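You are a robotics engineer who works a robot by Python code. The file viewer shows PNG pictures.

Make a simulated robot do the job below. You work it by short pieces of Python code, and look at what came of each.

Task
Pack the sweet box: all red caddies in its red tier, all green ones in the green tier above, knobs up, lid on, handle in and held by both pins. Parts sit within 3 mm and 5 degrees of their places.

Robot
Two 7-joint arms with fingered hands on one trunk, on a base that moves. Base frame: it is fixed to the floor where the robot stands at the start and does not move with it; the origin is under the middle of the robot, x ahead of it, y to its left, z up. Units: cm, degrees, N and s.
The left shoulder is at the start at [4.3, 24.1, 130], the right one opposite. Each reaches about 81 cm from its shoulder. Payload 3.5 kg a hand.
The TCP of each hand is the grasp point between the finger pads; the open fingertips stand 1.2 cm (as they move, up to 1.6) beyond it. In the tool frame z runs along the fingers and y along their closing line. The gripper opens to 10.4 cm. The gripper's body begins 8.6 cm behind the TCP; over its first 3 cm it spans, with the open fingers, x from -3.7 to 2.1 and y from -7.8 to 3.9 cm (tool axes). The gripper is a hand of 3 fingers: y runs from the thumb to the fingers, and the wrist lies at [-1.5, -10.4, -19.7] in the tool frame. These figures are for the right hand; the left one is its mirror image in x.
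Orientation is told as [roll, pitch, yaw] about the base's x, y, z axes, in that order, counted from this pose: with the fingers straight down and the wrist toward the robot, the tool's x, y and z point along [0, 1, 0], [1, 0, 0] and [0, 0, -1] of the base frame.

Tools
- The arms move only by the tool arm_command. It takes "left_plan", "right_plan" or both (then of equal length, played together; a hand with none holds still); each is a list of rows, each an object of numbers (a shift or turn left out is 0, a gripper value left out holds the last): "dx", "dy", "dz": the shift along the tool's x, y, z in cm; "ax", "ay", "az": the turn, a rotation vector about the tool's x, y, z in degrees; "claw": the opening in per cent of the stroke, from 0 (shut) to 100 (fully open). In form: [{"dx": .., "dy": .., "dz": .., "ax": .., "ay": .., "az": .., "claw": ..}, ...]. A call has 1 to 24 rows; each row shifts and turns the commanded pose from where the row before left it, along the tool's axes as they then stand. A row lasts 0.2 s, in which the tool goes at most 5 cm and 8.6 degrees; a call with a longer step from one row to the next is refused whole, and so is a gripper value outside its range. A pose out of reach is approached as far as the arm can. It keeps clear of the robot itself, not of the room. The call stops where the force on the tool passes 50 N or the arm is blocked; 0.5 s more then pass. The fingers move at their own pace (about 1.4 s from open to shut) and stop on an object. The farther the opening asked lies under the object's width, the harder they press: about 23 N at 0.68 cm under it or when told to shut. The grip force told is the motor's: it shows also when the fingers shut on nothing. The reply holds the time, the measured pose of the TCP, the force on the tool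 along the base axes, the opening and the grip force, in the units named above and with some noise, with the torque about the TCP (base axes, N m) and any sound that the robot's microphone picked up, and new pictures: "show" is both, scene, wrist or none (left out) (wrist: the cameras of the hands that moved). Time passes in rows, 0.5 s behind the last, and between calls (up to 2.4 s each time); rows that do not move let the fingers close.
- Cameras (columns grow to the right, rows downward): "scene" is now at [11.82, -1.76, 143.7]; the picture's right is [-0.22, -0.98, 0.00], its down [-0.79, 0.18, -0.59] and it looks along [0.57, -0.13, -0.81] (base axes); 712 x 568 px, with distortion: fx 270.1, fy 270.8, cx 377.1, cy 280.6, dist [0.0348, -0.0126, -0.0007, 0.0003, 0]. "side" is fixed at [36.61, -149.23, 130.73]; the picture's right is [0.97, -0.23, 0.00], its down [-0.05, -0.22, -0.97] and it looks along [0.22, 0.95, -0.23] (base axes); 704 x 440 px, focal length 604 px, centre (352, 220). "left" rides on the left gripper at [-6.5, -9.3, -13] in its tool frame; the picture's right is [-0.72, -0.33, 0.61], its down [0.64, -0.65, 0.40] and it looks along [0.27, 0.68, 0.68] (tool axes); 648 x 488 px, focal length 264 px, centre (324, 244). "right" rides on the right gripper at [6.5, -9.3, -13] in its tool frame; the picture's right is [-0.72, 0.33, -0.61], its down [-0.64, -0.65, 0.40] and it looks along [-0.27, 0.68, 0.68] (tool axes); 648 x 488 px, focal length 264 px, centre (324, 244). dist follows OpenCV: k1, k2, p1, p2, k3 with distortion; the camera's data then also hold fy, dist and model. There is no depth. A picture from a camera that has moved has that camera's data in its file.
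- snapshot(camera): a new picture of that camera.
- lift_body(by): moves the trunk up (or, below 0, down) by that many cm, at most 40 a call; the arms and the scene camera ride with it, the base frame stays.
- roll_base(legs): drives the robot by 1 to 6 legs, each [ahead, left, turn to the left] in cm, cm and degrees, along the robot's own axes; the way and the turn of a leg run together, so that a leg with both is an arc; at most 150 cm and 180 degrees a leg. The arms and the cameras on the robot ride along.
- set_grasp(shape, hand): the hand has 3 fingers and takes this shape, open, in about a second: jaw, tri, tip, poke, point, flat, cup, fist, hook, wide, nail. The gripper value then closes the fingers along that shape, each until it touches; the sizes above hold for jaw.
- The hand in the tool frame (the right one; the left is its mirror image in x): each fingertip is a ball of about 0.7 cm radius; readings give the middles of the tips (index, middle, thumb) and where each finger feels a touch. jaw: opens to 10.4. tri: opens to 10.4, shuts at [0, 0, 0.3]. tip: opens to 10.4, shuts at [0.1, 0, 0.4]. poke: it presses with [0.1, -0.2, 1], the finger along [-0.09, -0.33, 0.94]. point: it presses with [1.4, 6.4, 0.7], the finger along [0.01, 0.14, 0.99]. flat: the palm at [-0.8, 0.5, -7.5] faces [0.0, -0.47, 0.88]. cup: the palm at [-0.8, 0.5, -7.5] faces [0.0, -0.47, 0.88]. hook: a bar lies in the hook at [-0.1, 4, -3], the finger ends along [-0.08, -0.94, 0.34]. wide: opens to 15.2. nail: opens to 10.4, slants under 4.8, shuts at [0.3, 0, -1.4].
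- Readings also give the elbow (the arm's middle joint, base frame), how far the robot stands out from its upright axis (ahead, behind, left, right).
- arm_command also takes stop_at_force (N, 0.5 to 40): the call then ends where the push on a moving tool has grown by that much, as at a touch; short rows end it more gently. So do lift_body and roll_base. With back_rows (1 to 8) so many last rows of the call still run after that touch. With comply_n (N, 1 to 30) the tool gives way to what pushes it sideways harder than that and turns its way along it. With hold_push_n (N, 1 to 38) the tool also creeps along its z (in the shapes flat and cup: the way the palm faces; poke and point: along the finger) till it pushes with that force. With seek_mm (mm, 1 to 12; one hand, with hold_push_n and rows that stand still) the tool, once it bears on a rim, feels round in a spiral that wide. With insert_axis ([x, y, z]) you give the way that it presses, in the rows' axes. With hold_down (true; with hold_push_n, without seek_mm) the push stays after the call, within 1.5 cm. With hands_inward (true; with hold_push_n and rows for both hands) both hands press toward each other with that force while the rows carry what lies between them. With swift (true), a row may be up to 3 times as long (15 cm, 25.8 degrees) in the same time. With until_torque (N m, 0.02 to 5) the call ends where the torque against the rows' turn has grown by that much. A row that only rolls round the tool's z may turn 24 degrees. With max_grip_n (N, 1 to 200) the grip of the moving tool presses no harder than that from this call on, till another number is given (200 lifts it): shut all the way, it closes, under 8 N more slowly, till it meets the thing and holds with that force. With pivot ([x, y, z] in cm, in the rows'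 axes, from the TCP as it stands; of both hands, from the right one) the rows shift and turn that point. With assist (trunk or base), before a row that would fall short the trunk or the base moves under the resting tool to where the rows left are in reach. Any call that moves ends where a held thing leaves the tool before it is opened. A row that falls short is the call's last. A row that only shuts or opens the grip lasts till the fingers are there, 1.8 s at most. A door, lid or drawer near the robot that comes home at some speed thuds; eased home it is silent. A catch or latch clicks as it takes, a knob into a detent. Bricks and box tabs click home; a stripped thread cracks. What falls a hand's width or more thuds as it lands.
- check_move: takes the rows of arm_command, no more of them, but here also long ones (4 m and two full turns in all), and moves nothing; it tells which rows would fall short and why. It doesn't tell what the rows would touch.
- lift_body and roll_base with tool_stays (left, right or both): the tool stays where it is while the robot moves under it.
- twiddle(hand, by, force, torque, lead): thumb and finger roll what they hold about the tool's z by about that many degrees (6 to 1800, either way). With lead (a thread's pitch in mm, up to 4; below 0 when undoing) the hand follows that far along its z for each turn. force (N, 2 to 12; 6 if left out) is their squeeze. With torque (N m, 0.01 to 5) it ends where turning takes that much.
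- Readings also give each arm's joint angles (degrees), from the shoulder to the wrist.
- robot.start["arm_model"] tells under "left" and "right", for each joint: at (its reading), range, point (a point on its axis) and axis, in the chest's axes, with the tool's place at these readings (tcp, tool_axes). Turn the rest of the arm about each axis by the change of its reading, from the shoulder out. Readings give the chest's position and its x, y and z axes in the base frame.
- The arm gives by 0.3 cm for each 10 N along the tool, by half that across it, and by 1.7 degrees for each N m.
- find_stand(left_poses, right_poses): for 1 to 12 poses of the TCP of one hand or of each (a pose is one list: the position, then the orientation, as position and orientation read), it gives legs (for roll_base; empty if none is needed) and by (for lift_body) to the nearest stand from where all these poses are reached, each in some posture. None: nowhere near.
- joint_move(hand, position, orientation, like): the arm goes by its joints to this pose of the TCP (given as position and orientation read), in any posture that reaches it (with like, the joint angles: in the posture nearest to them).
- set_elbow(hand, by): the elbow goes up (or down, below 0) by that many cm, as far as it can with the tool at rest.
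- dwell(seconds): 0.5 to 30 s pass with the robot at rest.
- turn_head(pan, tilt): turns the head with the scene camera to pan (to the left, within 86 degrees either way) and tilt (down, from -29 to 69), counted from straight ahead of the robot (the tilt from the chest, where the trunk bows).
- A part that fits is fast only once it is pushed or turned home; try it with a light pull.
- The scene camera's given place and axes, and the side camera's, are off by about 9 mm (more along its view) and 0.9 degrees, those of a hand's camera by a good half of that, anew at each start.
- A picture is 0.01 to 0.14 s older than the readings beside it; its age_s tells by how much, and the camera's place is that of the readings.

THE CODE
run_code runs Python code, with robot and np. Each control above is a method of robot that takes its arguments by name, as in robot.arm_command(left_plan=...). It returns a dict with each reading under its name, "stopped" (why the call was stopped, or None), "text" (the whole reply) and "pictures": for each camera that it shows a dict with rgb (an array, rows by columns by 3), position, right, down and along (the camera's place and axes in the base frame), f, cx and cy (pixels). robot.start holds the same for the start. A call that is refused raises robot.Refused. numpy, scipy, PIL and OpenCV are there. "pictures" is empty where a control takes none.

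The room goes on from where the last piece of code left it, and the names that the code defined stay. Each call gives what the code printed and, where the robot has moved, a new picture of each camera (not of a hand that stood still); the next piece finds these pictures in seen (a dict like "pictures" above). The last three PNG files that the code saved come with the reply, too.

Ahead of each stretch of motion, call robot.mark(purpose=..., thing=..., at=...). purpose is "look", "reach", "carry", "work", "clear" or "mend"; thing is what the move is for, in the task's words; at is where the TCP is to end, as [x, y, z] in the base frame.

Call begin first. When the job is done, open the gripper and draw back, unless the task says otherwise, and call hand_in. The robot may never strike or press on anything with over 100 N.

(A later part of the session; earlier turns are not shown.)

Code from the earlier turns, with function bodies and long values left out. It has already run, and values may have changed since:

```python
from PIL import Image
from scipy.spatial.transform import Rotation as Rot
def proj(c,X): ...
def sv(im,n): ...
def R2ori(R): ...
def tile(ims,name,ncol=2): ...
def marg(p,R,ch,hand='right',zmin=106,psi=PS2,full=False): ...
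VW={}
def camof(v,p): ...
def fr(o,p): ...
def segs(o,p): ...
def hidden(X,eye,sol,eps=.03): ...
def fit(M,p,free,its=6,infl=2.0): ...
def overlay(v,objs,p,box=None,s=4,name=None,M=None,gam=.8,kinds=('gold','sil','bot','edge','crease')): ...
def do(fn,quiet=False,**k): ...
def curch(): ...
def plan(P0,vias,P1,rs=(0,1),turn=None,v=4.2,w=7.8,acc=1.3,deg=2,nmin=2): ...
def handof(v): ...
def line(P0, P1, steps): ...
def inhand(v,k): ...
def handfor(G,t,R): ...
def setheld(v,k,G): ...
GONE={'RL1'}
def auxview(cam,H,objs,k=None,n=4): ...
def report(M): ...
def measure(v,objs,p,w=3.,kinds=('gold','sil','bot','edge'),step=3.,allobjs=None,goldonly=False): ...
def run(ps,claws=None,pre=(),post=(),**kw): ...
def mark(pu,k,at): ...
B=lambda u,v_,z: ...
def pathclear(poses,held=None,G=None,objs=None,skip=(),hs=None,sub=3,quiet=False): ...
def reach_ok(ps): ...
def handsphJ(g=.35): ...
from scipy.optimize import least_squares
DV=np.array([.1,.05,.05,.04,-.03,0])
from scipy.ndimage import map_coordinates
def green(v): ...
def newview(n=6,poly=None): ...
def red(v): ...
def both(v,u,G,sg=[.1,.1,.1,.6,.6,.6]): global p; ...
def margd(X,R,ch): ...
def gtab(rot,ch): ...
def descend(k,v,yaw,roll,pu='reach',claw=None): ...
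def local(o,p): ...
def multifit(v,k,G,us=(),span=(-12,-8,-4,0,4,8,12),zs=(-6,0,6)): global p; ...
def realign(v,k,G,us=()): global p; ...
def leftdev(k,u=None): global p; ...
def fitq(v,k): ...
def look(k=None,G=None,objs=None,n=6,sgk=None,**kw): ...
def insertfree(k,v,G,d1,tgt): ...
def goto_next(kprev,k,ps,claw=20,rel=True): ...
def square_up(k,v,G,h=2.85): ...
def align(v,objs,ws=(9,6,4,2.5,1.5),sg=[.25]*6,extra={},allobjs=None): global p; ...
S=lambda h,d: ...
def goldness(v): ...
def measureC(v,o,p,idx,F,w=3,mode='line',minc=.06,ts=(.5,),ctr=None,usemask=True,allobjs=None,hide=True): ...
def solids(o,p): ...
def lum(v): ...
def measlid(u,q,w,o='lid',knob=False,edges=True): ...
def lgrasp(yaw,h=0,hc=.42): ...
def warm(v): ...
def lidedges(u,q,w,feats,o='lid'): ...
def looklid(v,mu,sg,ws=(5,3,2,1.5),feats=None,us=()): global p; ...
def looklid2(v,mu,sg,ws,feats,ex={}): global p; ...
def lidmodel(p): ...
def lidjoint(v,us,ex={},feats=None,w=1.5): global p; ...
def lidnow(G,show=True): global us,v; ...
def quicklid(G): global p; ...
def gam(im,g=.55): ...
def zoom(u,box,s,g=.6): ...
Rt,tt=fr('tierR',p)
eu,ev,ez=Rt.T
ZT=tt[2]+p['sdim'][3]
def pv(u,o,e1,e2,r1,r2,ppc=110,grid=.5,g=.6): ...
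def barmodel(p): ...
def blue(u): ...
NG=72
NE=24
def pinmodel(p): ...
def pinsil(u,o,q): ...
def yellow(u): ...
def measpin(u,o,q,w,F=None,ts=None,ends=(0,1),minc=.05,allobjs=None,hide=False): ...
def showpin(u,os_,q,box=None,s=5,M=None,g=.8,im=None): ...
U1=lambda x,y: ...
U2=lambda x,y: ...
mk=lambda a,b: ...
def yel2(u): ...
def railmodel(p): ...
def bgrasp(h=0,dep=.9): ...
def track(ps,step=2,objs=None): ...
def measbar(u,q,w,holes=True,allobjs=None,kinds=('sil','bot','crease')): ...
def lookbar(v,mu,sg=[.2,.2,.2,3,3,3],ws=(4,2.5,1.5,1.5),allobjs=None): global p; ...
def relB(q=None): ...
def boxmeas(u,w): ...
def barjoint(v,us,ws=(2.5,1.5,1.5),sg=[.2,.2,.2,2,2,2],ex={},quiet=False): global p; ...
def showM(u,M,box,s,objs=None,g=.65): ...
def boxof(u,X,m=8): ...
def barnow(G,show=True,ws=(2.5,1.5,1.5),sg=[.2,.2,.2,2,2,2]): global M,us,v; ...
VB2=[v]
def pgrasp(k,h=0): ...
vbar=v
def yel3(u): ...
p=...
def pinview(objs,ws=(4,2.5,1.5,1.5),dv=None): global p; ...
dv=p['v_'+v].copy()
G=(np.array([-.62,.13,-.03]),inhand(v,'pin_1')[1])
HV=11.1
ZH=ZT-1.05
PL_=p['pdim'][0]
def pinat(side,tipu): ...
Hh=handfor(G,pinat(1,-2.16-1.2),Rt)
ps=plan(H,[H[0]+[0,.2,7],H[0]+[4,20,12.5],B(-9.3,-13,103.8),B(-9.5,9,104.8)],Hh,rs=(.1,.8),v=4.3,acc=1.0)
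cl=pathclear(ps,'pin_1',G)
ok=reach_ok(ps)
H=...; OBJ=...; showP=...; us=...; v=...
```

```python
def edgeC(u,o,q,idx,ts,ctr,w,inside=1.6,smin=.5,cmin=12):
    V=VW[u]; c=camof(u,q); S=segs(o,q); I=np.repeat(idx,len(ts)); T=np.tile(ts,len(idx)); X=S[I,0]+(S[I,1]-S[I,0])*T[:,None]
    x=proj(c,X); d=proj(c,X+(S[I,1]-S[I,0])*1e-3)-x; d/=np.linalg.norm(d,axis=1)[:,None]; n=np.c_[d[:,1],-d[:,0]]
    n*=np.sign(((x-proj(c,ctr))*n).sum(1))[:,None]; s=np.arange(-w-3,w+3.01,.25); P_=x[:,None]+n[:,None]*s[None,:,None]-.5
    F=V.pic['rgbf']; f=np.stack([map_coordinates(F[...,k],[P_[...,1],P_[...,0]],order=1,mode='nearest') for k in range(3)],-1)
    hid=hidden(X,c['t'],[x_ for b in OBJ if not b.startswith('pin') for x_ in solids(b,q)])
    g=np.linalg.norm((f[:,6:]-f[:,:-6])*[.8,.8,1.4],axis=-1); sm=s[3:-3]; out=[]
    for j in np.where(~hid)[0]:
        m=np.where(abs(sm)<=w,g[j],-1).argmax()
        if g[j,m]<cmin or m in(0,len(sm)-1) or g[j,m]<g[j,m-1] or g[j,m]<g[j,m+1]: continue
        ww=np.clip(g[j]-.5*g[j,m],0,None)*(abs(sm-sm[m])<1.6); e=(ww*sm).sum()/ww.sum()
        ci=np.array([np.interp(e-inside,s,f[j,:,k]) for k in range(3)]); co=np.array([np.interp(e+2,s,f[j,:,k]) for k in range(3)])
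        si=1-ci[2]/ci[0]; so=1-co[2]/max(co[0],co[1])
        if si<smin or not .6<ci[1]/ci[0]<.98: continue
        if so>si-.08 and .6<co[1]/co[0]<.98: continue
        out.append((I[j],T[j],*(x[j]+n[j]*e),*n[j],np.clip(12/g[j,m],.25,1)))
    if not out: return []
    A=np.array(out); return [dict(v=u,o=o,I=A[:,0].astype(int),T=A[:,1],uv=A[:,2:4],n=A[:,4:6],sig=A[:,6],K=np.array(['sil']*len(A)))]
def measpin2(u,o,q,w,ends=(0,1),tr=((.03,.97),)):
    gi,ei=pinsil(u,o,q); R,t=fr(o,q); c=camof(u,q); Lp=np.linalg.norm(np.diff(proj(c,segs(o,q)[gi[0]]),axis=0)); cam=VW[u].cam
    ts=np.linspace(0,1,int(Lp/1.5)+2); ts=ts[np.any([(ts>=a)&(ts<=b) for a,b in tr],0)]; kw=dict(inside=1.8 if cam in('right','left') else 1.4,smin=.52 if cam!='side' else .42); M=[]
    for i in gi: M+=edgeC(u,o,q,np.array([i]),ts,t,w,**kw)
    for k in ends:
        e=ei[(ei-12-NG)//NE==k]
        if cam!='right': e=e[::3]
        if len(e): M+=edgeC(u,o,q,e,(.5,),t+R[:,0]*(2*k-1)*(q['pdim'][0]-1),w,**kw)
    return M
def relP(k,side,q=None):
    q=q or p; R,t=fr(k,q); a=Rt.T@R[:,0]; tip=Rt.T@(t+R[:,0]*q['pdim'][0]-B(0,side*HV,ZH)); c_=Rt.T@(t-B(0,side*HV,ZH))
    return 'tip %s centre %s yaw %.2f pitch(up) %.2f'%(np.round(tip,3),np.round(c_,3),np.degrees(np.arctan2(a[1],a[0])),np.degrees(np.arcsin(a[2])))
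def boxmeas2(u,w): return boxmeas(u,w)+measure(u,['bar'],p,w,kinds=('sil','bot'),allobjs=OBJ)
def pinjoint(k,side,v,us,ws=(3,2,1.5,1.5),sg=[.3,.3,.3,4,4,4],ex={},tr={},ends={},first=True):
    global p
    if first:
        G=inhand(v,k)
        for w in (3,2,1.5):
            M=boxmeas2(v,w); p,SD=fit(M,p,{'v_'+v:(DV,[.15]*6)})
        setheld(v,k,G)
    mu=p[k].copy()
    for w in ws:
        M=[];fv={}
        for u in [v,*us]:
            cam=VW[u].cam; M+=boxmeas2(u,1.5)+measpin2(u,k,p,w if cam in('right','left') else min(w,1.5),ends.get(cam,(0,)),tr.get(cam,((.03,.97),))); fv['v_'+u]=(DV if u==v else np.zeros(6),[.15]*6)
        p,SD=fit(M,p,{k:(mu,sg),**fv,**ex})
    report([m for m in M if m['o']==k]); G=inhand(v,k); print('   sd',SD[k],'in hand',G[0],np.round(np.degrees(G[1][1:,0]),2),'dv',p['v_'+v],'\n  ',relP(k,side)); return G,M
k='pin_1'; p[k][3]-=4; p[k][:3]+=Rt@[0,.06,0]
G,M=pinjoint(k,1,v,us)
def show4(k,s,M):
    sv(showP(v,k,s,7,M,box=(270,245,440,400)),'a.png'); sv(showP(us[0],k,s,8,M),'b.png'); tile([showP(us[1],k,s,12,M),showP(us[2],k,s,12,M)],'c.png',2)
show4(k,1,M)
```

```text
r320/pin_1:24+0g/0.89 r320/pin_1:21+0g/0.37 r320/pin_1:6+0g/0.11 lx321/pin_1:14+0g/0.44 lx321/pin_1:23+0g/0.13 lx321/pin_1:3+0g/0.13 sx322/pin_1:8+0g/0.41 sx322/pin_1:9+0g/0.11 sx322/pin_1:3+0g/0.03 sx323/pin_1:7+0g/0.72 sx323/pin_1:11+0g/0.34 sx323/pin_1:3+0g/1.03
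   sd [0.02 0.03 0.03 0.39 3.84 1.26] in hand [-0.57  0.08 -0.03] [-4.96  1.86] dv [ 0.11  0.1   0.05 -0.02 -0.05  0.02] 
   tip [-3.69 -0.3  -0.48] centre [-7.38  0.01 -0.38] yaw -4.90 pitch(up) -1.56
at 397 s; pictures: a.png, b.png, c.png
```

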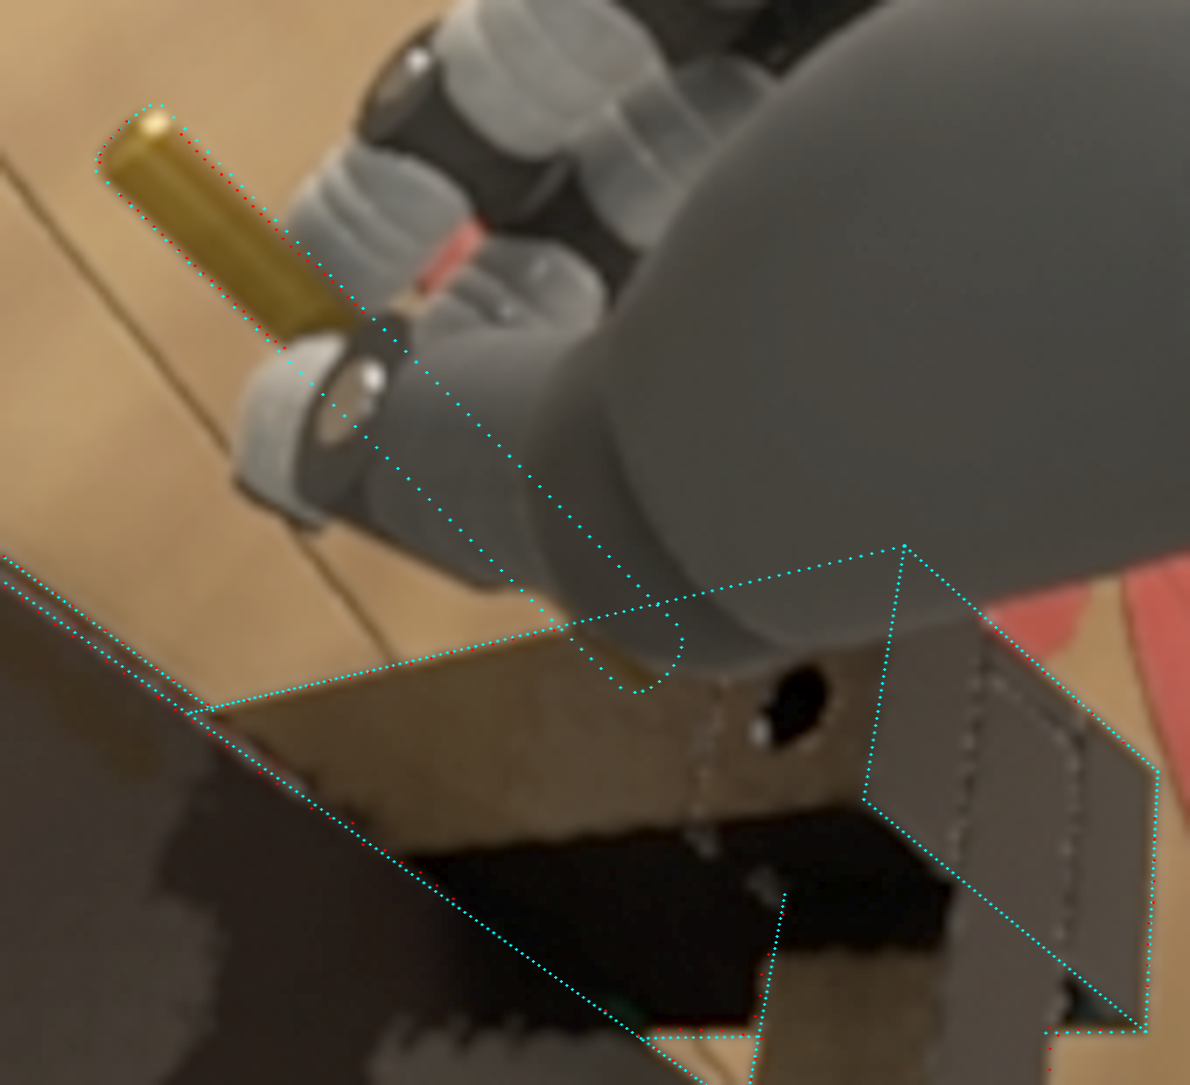

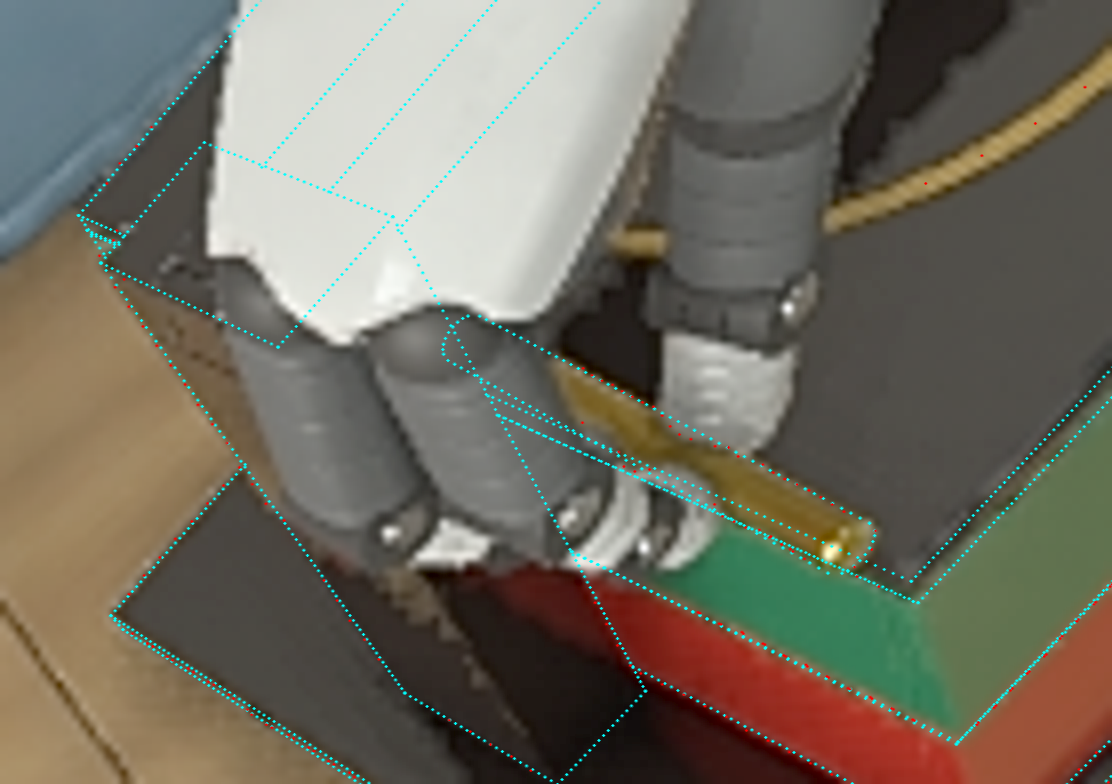

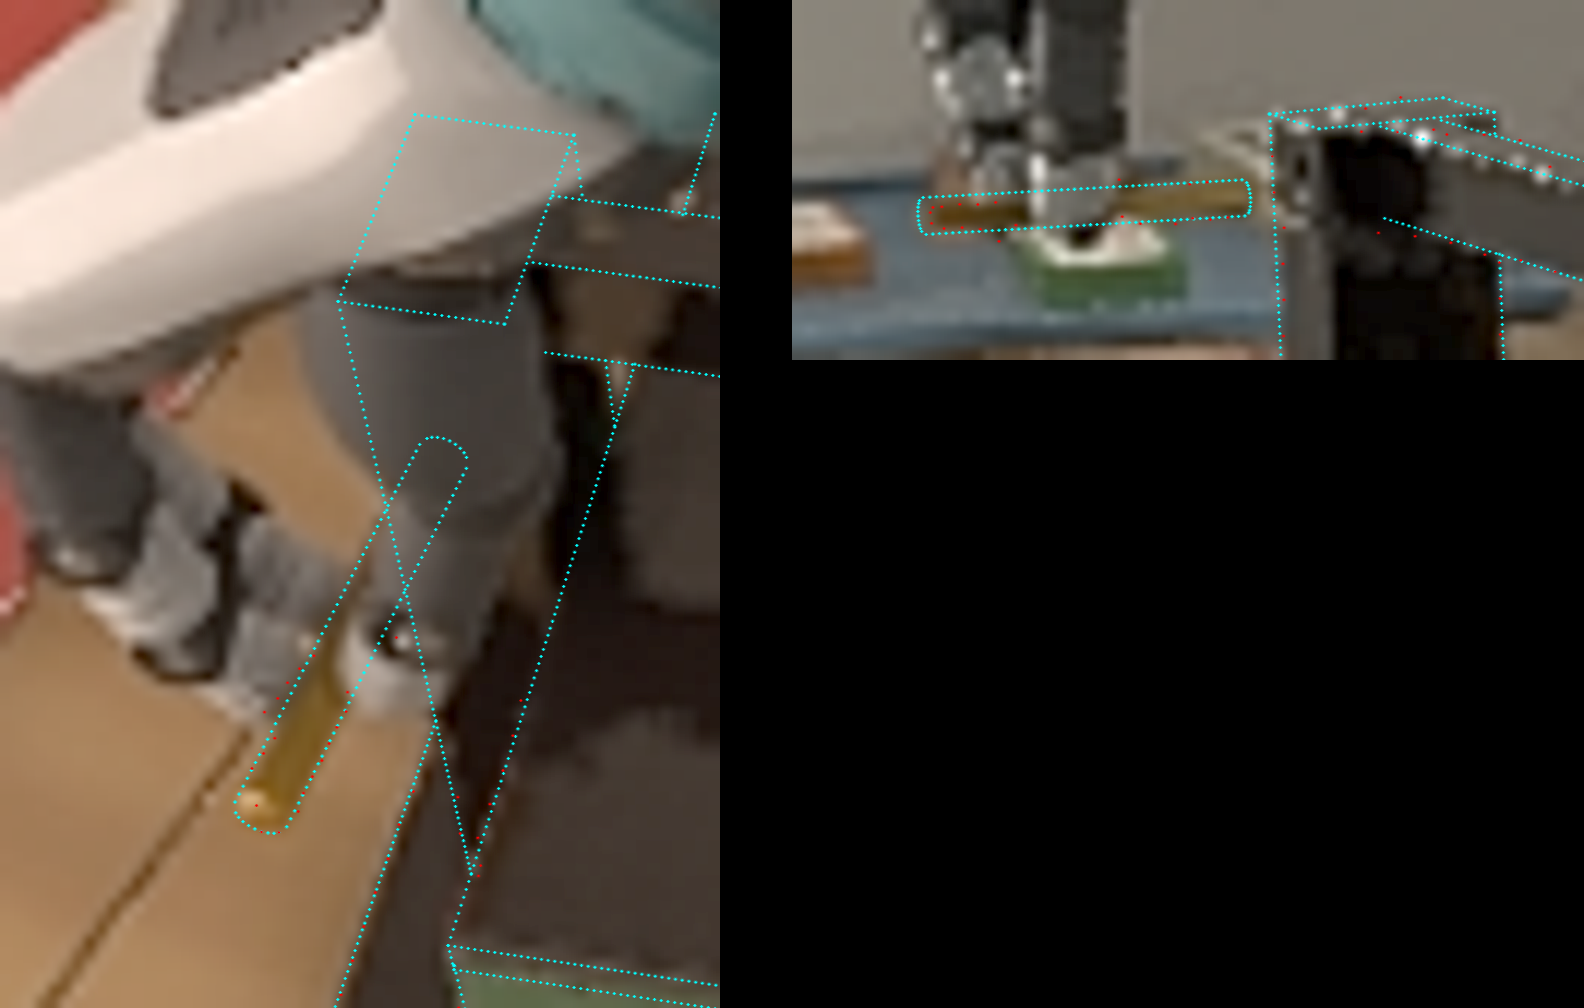

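```python
def enh(u,box,s,lo=20,hi=130,sat=2):
    f=VW[u].pic['rgbf'][box[1]:box[3],box[0]:box[2]]; y=f.mean(-1,keepdims=True); f=y+(f-y)*sat; im=np.clip((f-lo)/(hi-lo)*255,0,255).astype(np.uint8)
    return np.array(Image.fromarray(im).resize((im.shape[1]*s,im.shape[0]*s),Image.BICUBIC))
G,M=pinjoint(k,1,v,us,ws=(1.5,1.5),ex={'pdim':(p['pdim'].copy(),[0,.05,0])},first=False); print(p['pdim'])
bx=(335,320,400,365); tile([enh(v,bx,14,10,100),showpin(v,[k],p,bx,14,M,im=enh(v,bx,14,10,100))],'a.png',2)
bx=(278,252,328,302); tile([enh(v,bx,16,0,200,1),showpin(v,[k],p,bx,16,M,im=enh(v,bx,16,0,200,1))],'b.png',2)
```

```text
r320/pin_1:25+0g/0.08 r320/pin_1:21+0g/0.05 r320/pin_1:7+0g/0.04 lx321/pin_1:16+0g/0.46 lx321/pin_1:23+0g/0.19 lx321/pin_1:3+0g/0.29 sx322/pin_1:8+0g/0.45 sx322/pin_1:9+0g/0.24 sx322/pin_1:3+0g/0.04 sx323/pin_1:8+0g/0.47 sx323/pin_1:10+0g/0.45 sx323/pin_1:3+0g/1.03
   sd [0.02 0.02 0.03 0.36 3.84 1.23] in hand [-0.56  0.06 -0.09] [-4.92  0.67] dv [ 0.1   0.11  0.06 -0.02 -0.04  0.01] 
   tip [-3.69 -0.32 -0.37] centre [-7.38 -0.   -0.34] yaw -4.86 pitch(up) -0.34
[3.7  0.37 0.05]
at 397 s; pictures: a.png, b.png
```

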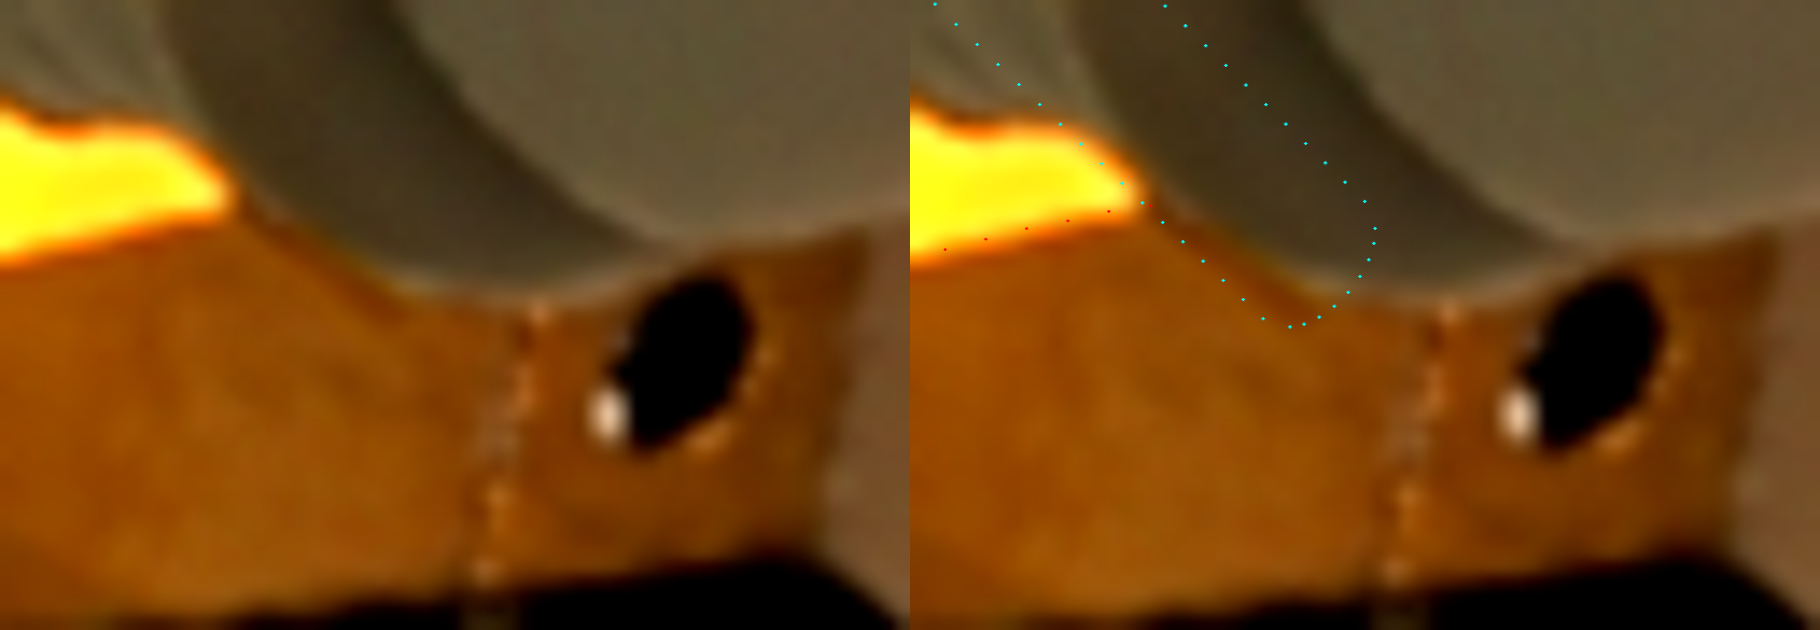

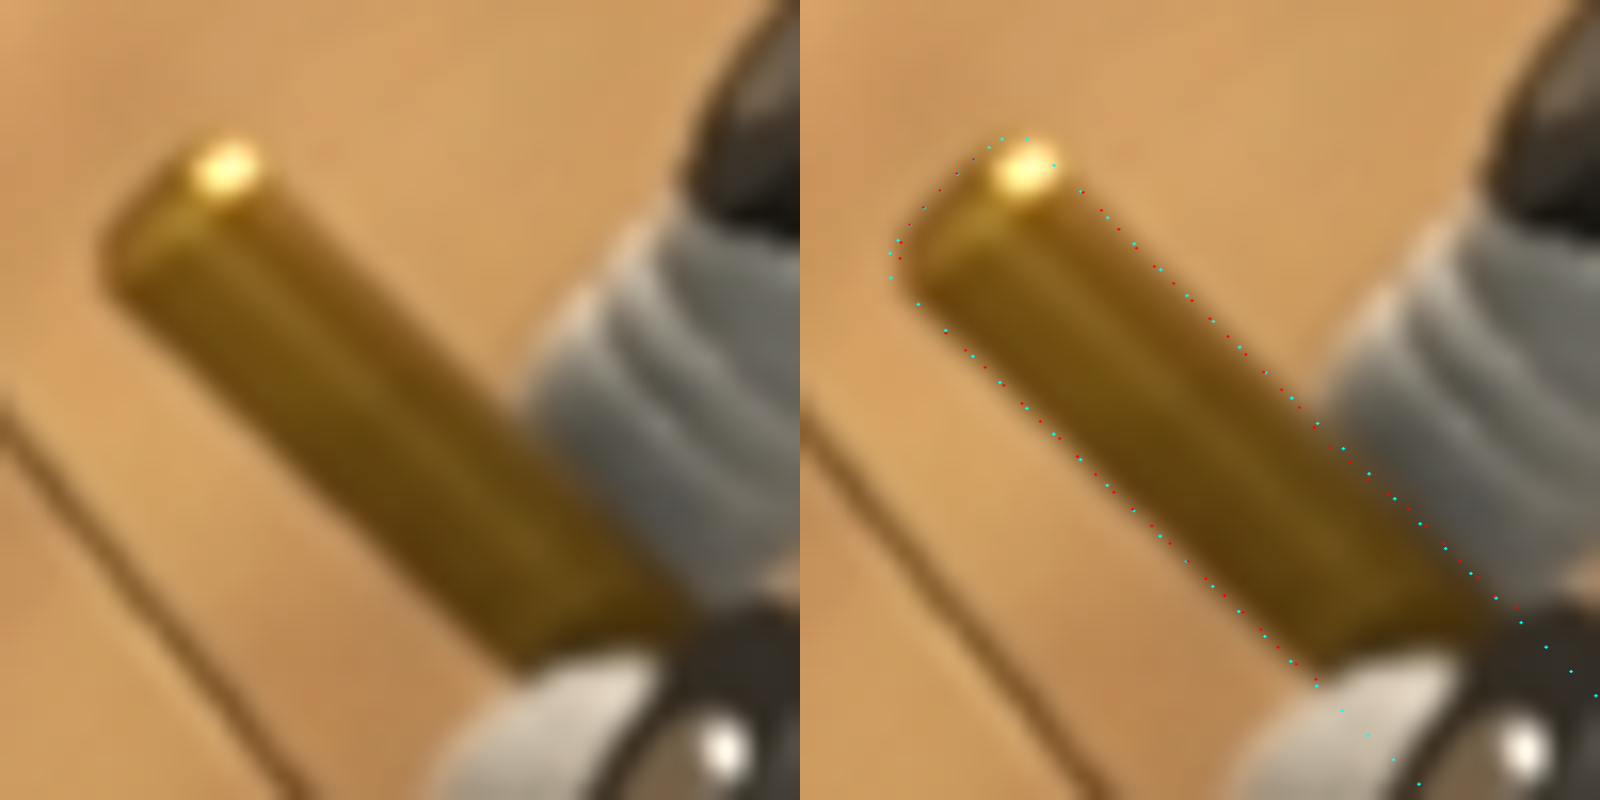

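```python
def holefit(u,side,uf=-2.16,show=None):
    c=camof(u,p); F=VW[u].pic['rgbf'].mean(-1); an=np.linspace(0,2*np.pi,36,endpoint=False); rr=np.arange(.15,.8,.01); c0=np.array([0.,0.]); pts=None
    for it in range(3):
        X=B(uf,side*11.1,ZH)+(c0[0]+np.cos(an)[:,None,None]*rr[None,:,None])*ev+(c0[1]+np.sin(an)[:,None,None]*rr[None,:,None])*ez
        uv=proj(c,X)-.5; f=map_coordinates(F,[uv[...,1],uv[...,0]],order=1); lo=np.percentile(f[:,:8],30); hi=np.median(f[:,-10:]); th=(lo+hi)/2
        e=np.array([rr[np.argmax(x>th)] if (x>th).any() else np.nan for x in f]); ok=np.isfinite(e)&(f.max(1)<hi*1.35+4)
        P_=c0+np.c_[np.cos(an),np.sin(an)][ok]*e[ok,None]
        s=least_squares(lambda a:np.linalg.norm(P_-a[:2],axis=1)-a[2],[*c0,.45],loss='cauchy',f_scale=.02); c0=s.x[:2]
    print(u,side,uf,'centre dv %.3f dz %.3f r %.3f'%tuple(s.x),'n',ok.sum(),'rms %.3f'%np.median(abs(s.fun)),'lo %.0f hi %.0f'%(lo,hi)); return s.x
for u in (v,'r290','r282','r245'): holefit(u,1)
for u in ('r297',VB2[0],vbar): holefit(u,1,2.16); holefit(u,-1,2.16)
for u in ('lx298','lx291'): holefit(u,-1)
ims=[pv(v,B(-2.16,0,ZT),ev,-ez,(9.6,13.),(-.4,2.6),150,g=.7),pv(vbar,B(2.16,0,ZT),-ev,-ez,(9.6,13.),(-.4,2.6),150,g=.7),pv(vbar,B(2.16,0,ZT),ev,-ez,(9.6,13.),(-.4,2.6),150,g=.7)]; tile(ims,'a.png',3)
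```

```text
r320 1 -2.16 centre dv 0.049 dz -0.026 r 0.436 n 33 rms 0.013 lo 0 hi 31
r290 1 -2.16 centre dv 0.022 dz -0.006 r 0.442 n 29 rms 0.017 lo 1 hi 28
r282 1 -2.16 centre dv 0.038 dz -0.020 r 0.444 n 29 rms 0.018 lo 1 hi 30
r245 1 -2.16 centre dv 0.034 dz 0.077 r 0.445 n 32 rms 0.015 lo 1 hi 31
r297 1 2.16 centre dv 0.099 dz -0.097 r 0.435 n 36 rms 0.014 lo 7 hi 42
r297 -1 2.16 centre dv -0.009 dz -0.122 r 0.471 n 34 rms 0.021 lo 1 hi 37
r301 1 2.16 centre dv 0.133 dz -0.144 r 0.446 n 36 rms 0.014 lo 5 hi 41
r301 -1 2.16 centre dv -0.007 dz -0.204 r 0.465 n 36 rms 0.014 lo 1 hi 30
r313 1 2.16 centre dv 0.100 dz -0.097 r 0.430 n 36 rms 0.010 lo 4 hi 43
r313 -1 2.16 centre dv -0.010 dz -0.141 r 0.461 n 36 rms 0.023 lo 1 hi 27
lx298 -1 -2.16 centre dv -0.002 dz -0.057 r 0.467 n 32 rms 0.012 lo 3 hi 35
lx291 -1 -2.16 centre dv -0.002 dz 0.001 r 0.150 n 28 rms 0.000 lo 114 hi 119
at 397 s; pictures: a.png
```

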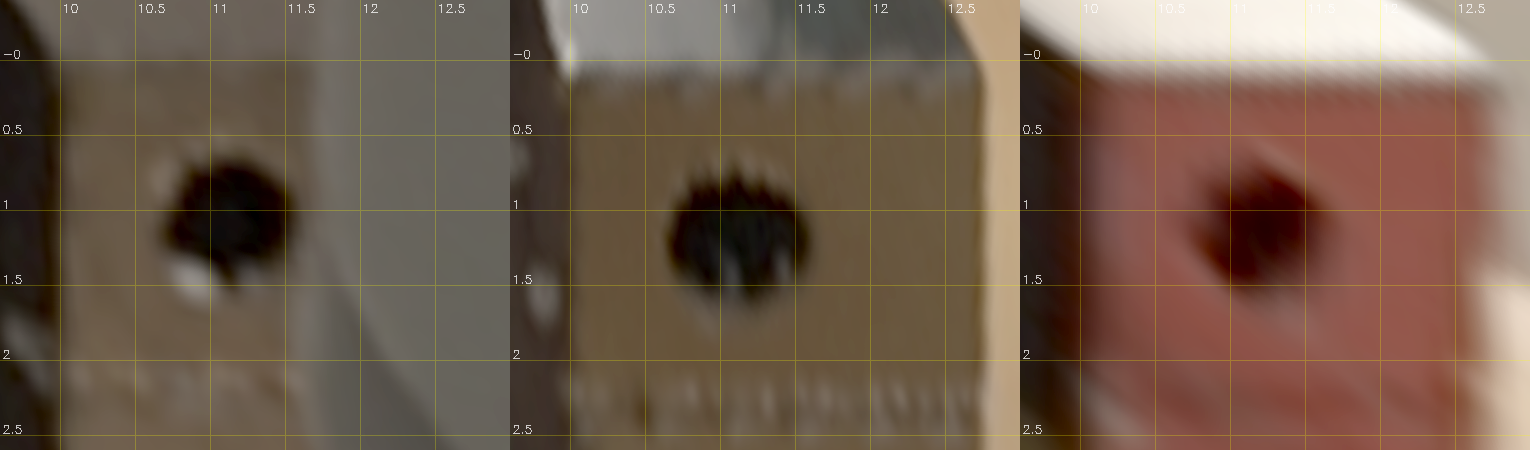

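```python
HV=11.14; ZH=ZT-1.07; p['pdim'][1]=.375
def handforpin(G,H,tgt):
    # smallest turn of the hand that puts the pin's axis along u
    a=H[1]@G[1][:,0]; ax=np.cross(a,eu); R=Rot.from_rotvec(ax/np.linalg.norm(ax)*np.arcsin(np.linalg.norm(ax))).as_matrix()@H[1]; return tgt-R@G[0],R
H=handof(v); Ha=handforpin(G,H,pinat(1,-2.16-.4)); print(Ha[0]-H[0],R2ori(Ha[1]))
r=run(line(H,Ha,[0,.4,.8,1]),post=[{}])
def pinnow(k,side,G,show=True,**kw):
    global v,us,M
    v=newview(10); setheld(v,k,G); H=handof(v); us=[auxview(c,H,OBJ,k,n=10) for c in ('left','scene','side')]
    G,M=pinjoint(k,side,v,us,**kw)
    if show: show4(k,side,M)
    return G
G=pinnow(k,1,G,ws=(2,1.5,1.5))
```

```text
[1.05 0.4  0.32] [ -0.65   0.29 115.91]
arm_command t 397.7 stop None | [39.91, 14.65, 104.41] [-0.6, 0.2, 115.8] F [0.4, 0.6, -0.2] open 0.24 grip 11.9 
   q [81.8, 26.6, -85.5, 100.2, 78.1, -54.3, 1.2] elb [55.49, -20.53, 124.31] tips [[0.64, 1.15, 0.39], [-1.09, 1.01, 0.34], [0.11, -0.76, 0.3]] chest [9.86, -15.3, 130.11]
   > right_touch: [[0.66, 0.51, 0.34], [-1.06, 0.47, 0.42], [-0.02, -0.29, 0.33]]
   > right joints allow a turn about the tool's z of: [170.0, -120.0]
    r324/pin_1:23+0g/0.18 r324/pin_1:22+0g/0.11 r324/pin_1:7+0g/0.14 lx325/pin_1:14+0g/0.75 lx325/pin_1:22+0g/0.13 lx325/pin_1:3+0g/0.12 sx326/pin_1:10+0g/0.53 sx326/pin_1:11+0g/0.28 sx326/pin_1:1+0g/1.12 sx327/pin_1:11+0g/0.17 sx327/pin_1:10+0g/0.66 sx327/pin_1:2+0g/1.19
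   sd [0.02 0.02 0.03 0.41 3.73 1.53] in hand [-0.58  0.1  -0.04] [-4.74  0.32] dv [-0.02  0.    0.14  0.07 -0.04 -0.08] 
   tip [-2.55  0.1   0.02] centre [-6.26  0.09  0.01] yaw 0.18 pitch(up) 0.25
at 398 s; pictures: scene, right, side, a.png, b.png, c.png
```

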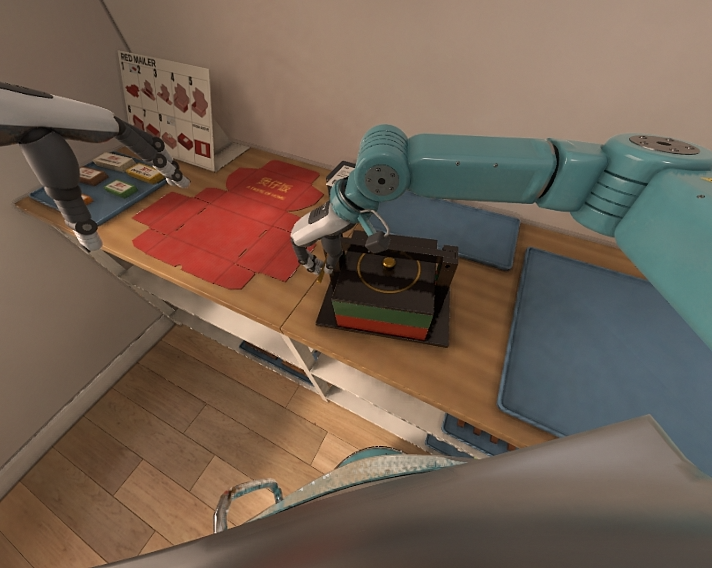

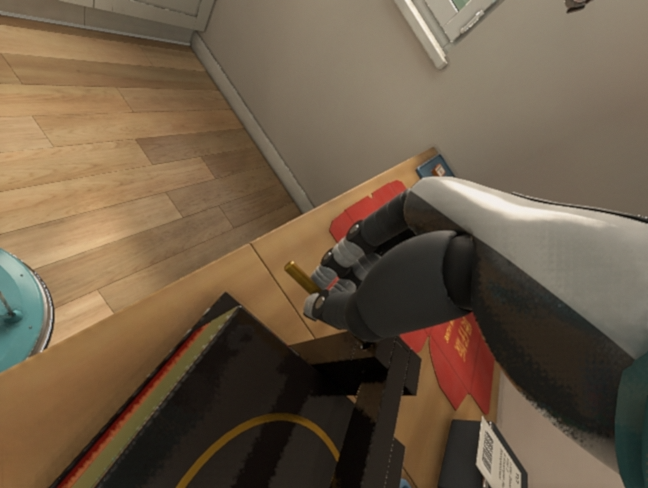

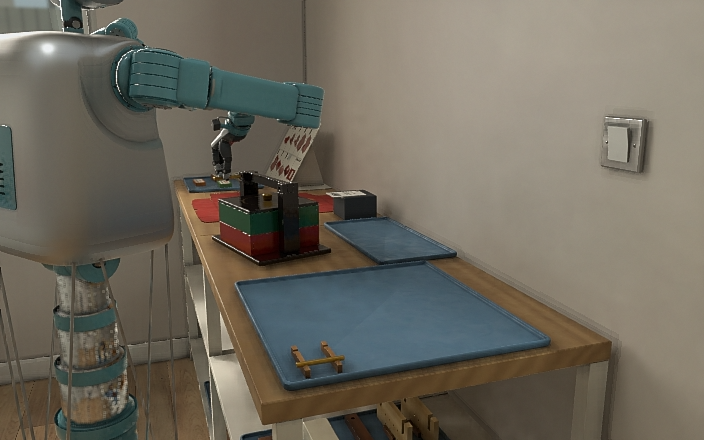

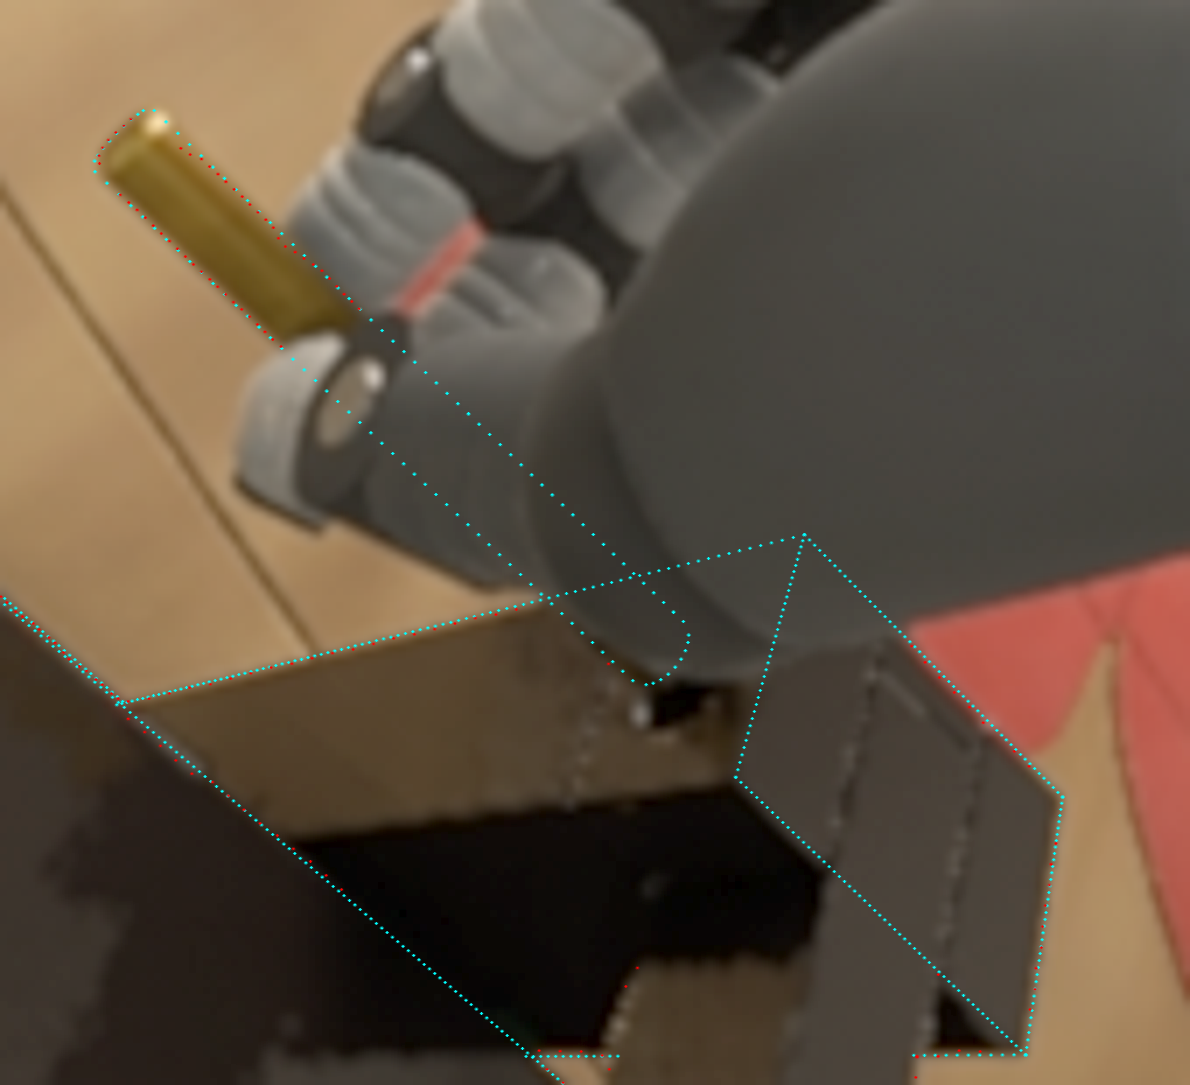

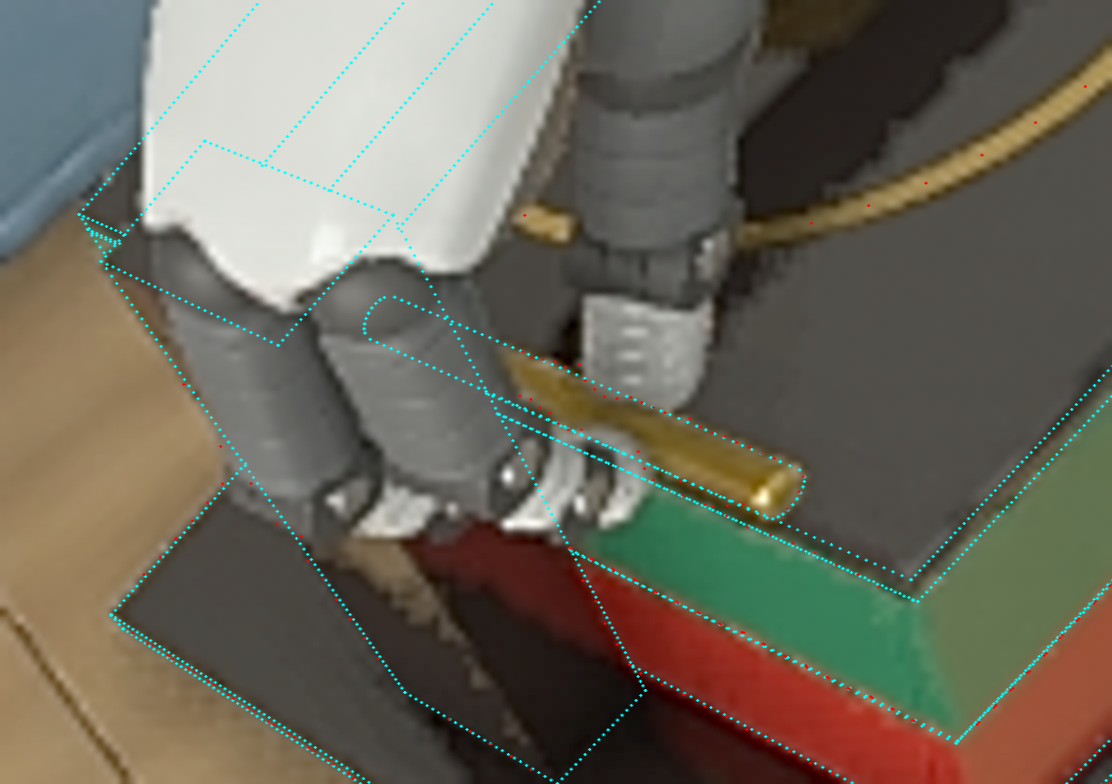

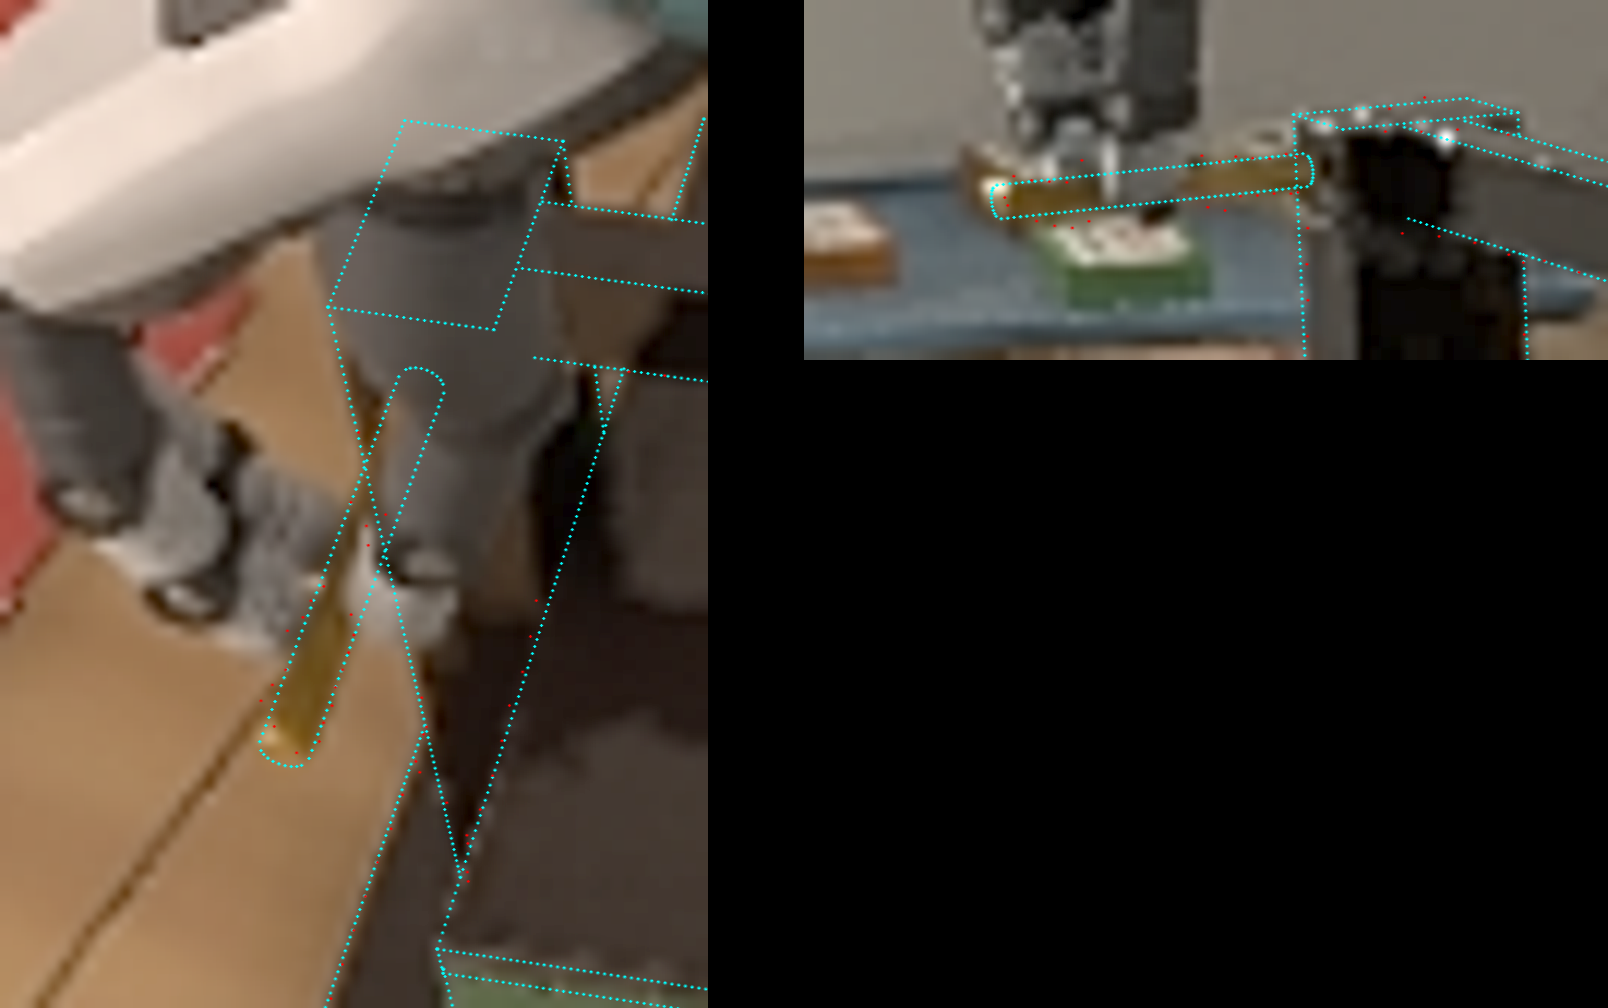

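```python
GS=[(np.array([-.56,.06,-.09]),-4.92,.67),(np.array([-.58,.10,-.04]),-4.74,.32)]
def mkG(t,ay,az):
    a=np.array([0,np.radians(ay),np.radians(az)]); a[0]=-np.sqrt(1-a@a); y=np.cross([0,0,-1.],a); y/=np.linalg.norm(y); return np.array(t),np.c_[a,y,np.cross(a,y)]
G=mkG([-.57,.085,-.06],-4.8,.45); setheld(v,k,G); print(relP(k,1))
H=handof(v); Ha=(H[0]+pinat(1,-2.16-.15)-fr(k,p)[1],H[1]); print(Rt.T@(Ha[0]-H[0]))
r=run(line(H,Ha,[0,.6,1]),post=[{}],stop_at_force=2.5)
G1=pinnow(k,1,G,False,ws=(1.5,1.5)); setheld(v,k,G); print('with mean grasp:',relP(k,1)); sv(showP(v,k,1,7,M,box=(270,245,440,400)),'a.png')
```

```text
tip [-2.56  0.08  0.03] centre [-6.26  0.07  0.02] yaw 0.11 pitch(up) 0.12
[ 0.25 -0.07 -0.02]
arm_command t 398.6 stop None | [40.18, 14.76, 104.26] [-0.6, 0.2, 115.7] F [-0.1, 0.4, -0.5] open 0.24 grip 12.1 
   q [81.6, 26.7, -85.5, 99.8, 78.3, -54.2, 0.7] elb [55.59, -20.17, 124.37] tips [[0.43, 1.0, 0.34], [-1.1, 0.85, 0.4], [0.02, -0.86, 0.39]] chest [9.86, -15.3, 130.11]
   > right_touch: [[0.58, 0.64, 0.32], [-1.15, 0.38, 0.33], [0.03, -0.34, 0.28]]
   > right joints allow a turn about the tool's z of: [180.0, -120.0]
    r328/pin_1:24+0g/0.18 r328/pin_1:21+0g/0.05 r328/pin_1:7+0g/0.29 lx329/pin_1:13+0g/0.22 lx329/pin_1:22+0g/0.24 lx329/pin_1:1+0g/0.02 sx330/pin_1:9+0g/0.27 sx330/pin_1:9+0g/0.18 sx330/pin_1:1+0g/0.13 sx331/pin_1:11+0g/0.07 sx331/pin_1:12+0g/0.49 sx331/pin_1:2+0g/0.14
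   sd [0.02 0.02 0.03 0.4  3.73 1.54] in hand [-0.61  0.05 -0.06] [-4.41  0.78] dv [ 0.01 -0.    0.05  0.03  0.02 -0.07] 
   tip [-2.23  0.   -0.14] centre [-5.93 -0.02 -0.12] yaw 0.29 pitch(up) -0.30
with mean grasp: tip [-2.27  0.01 -0.12] centre [-5.97  0.01 -0.12] yaw -0.09 pitch(up) 0.03
at 399 s; pictures: scene, side, a.png
```

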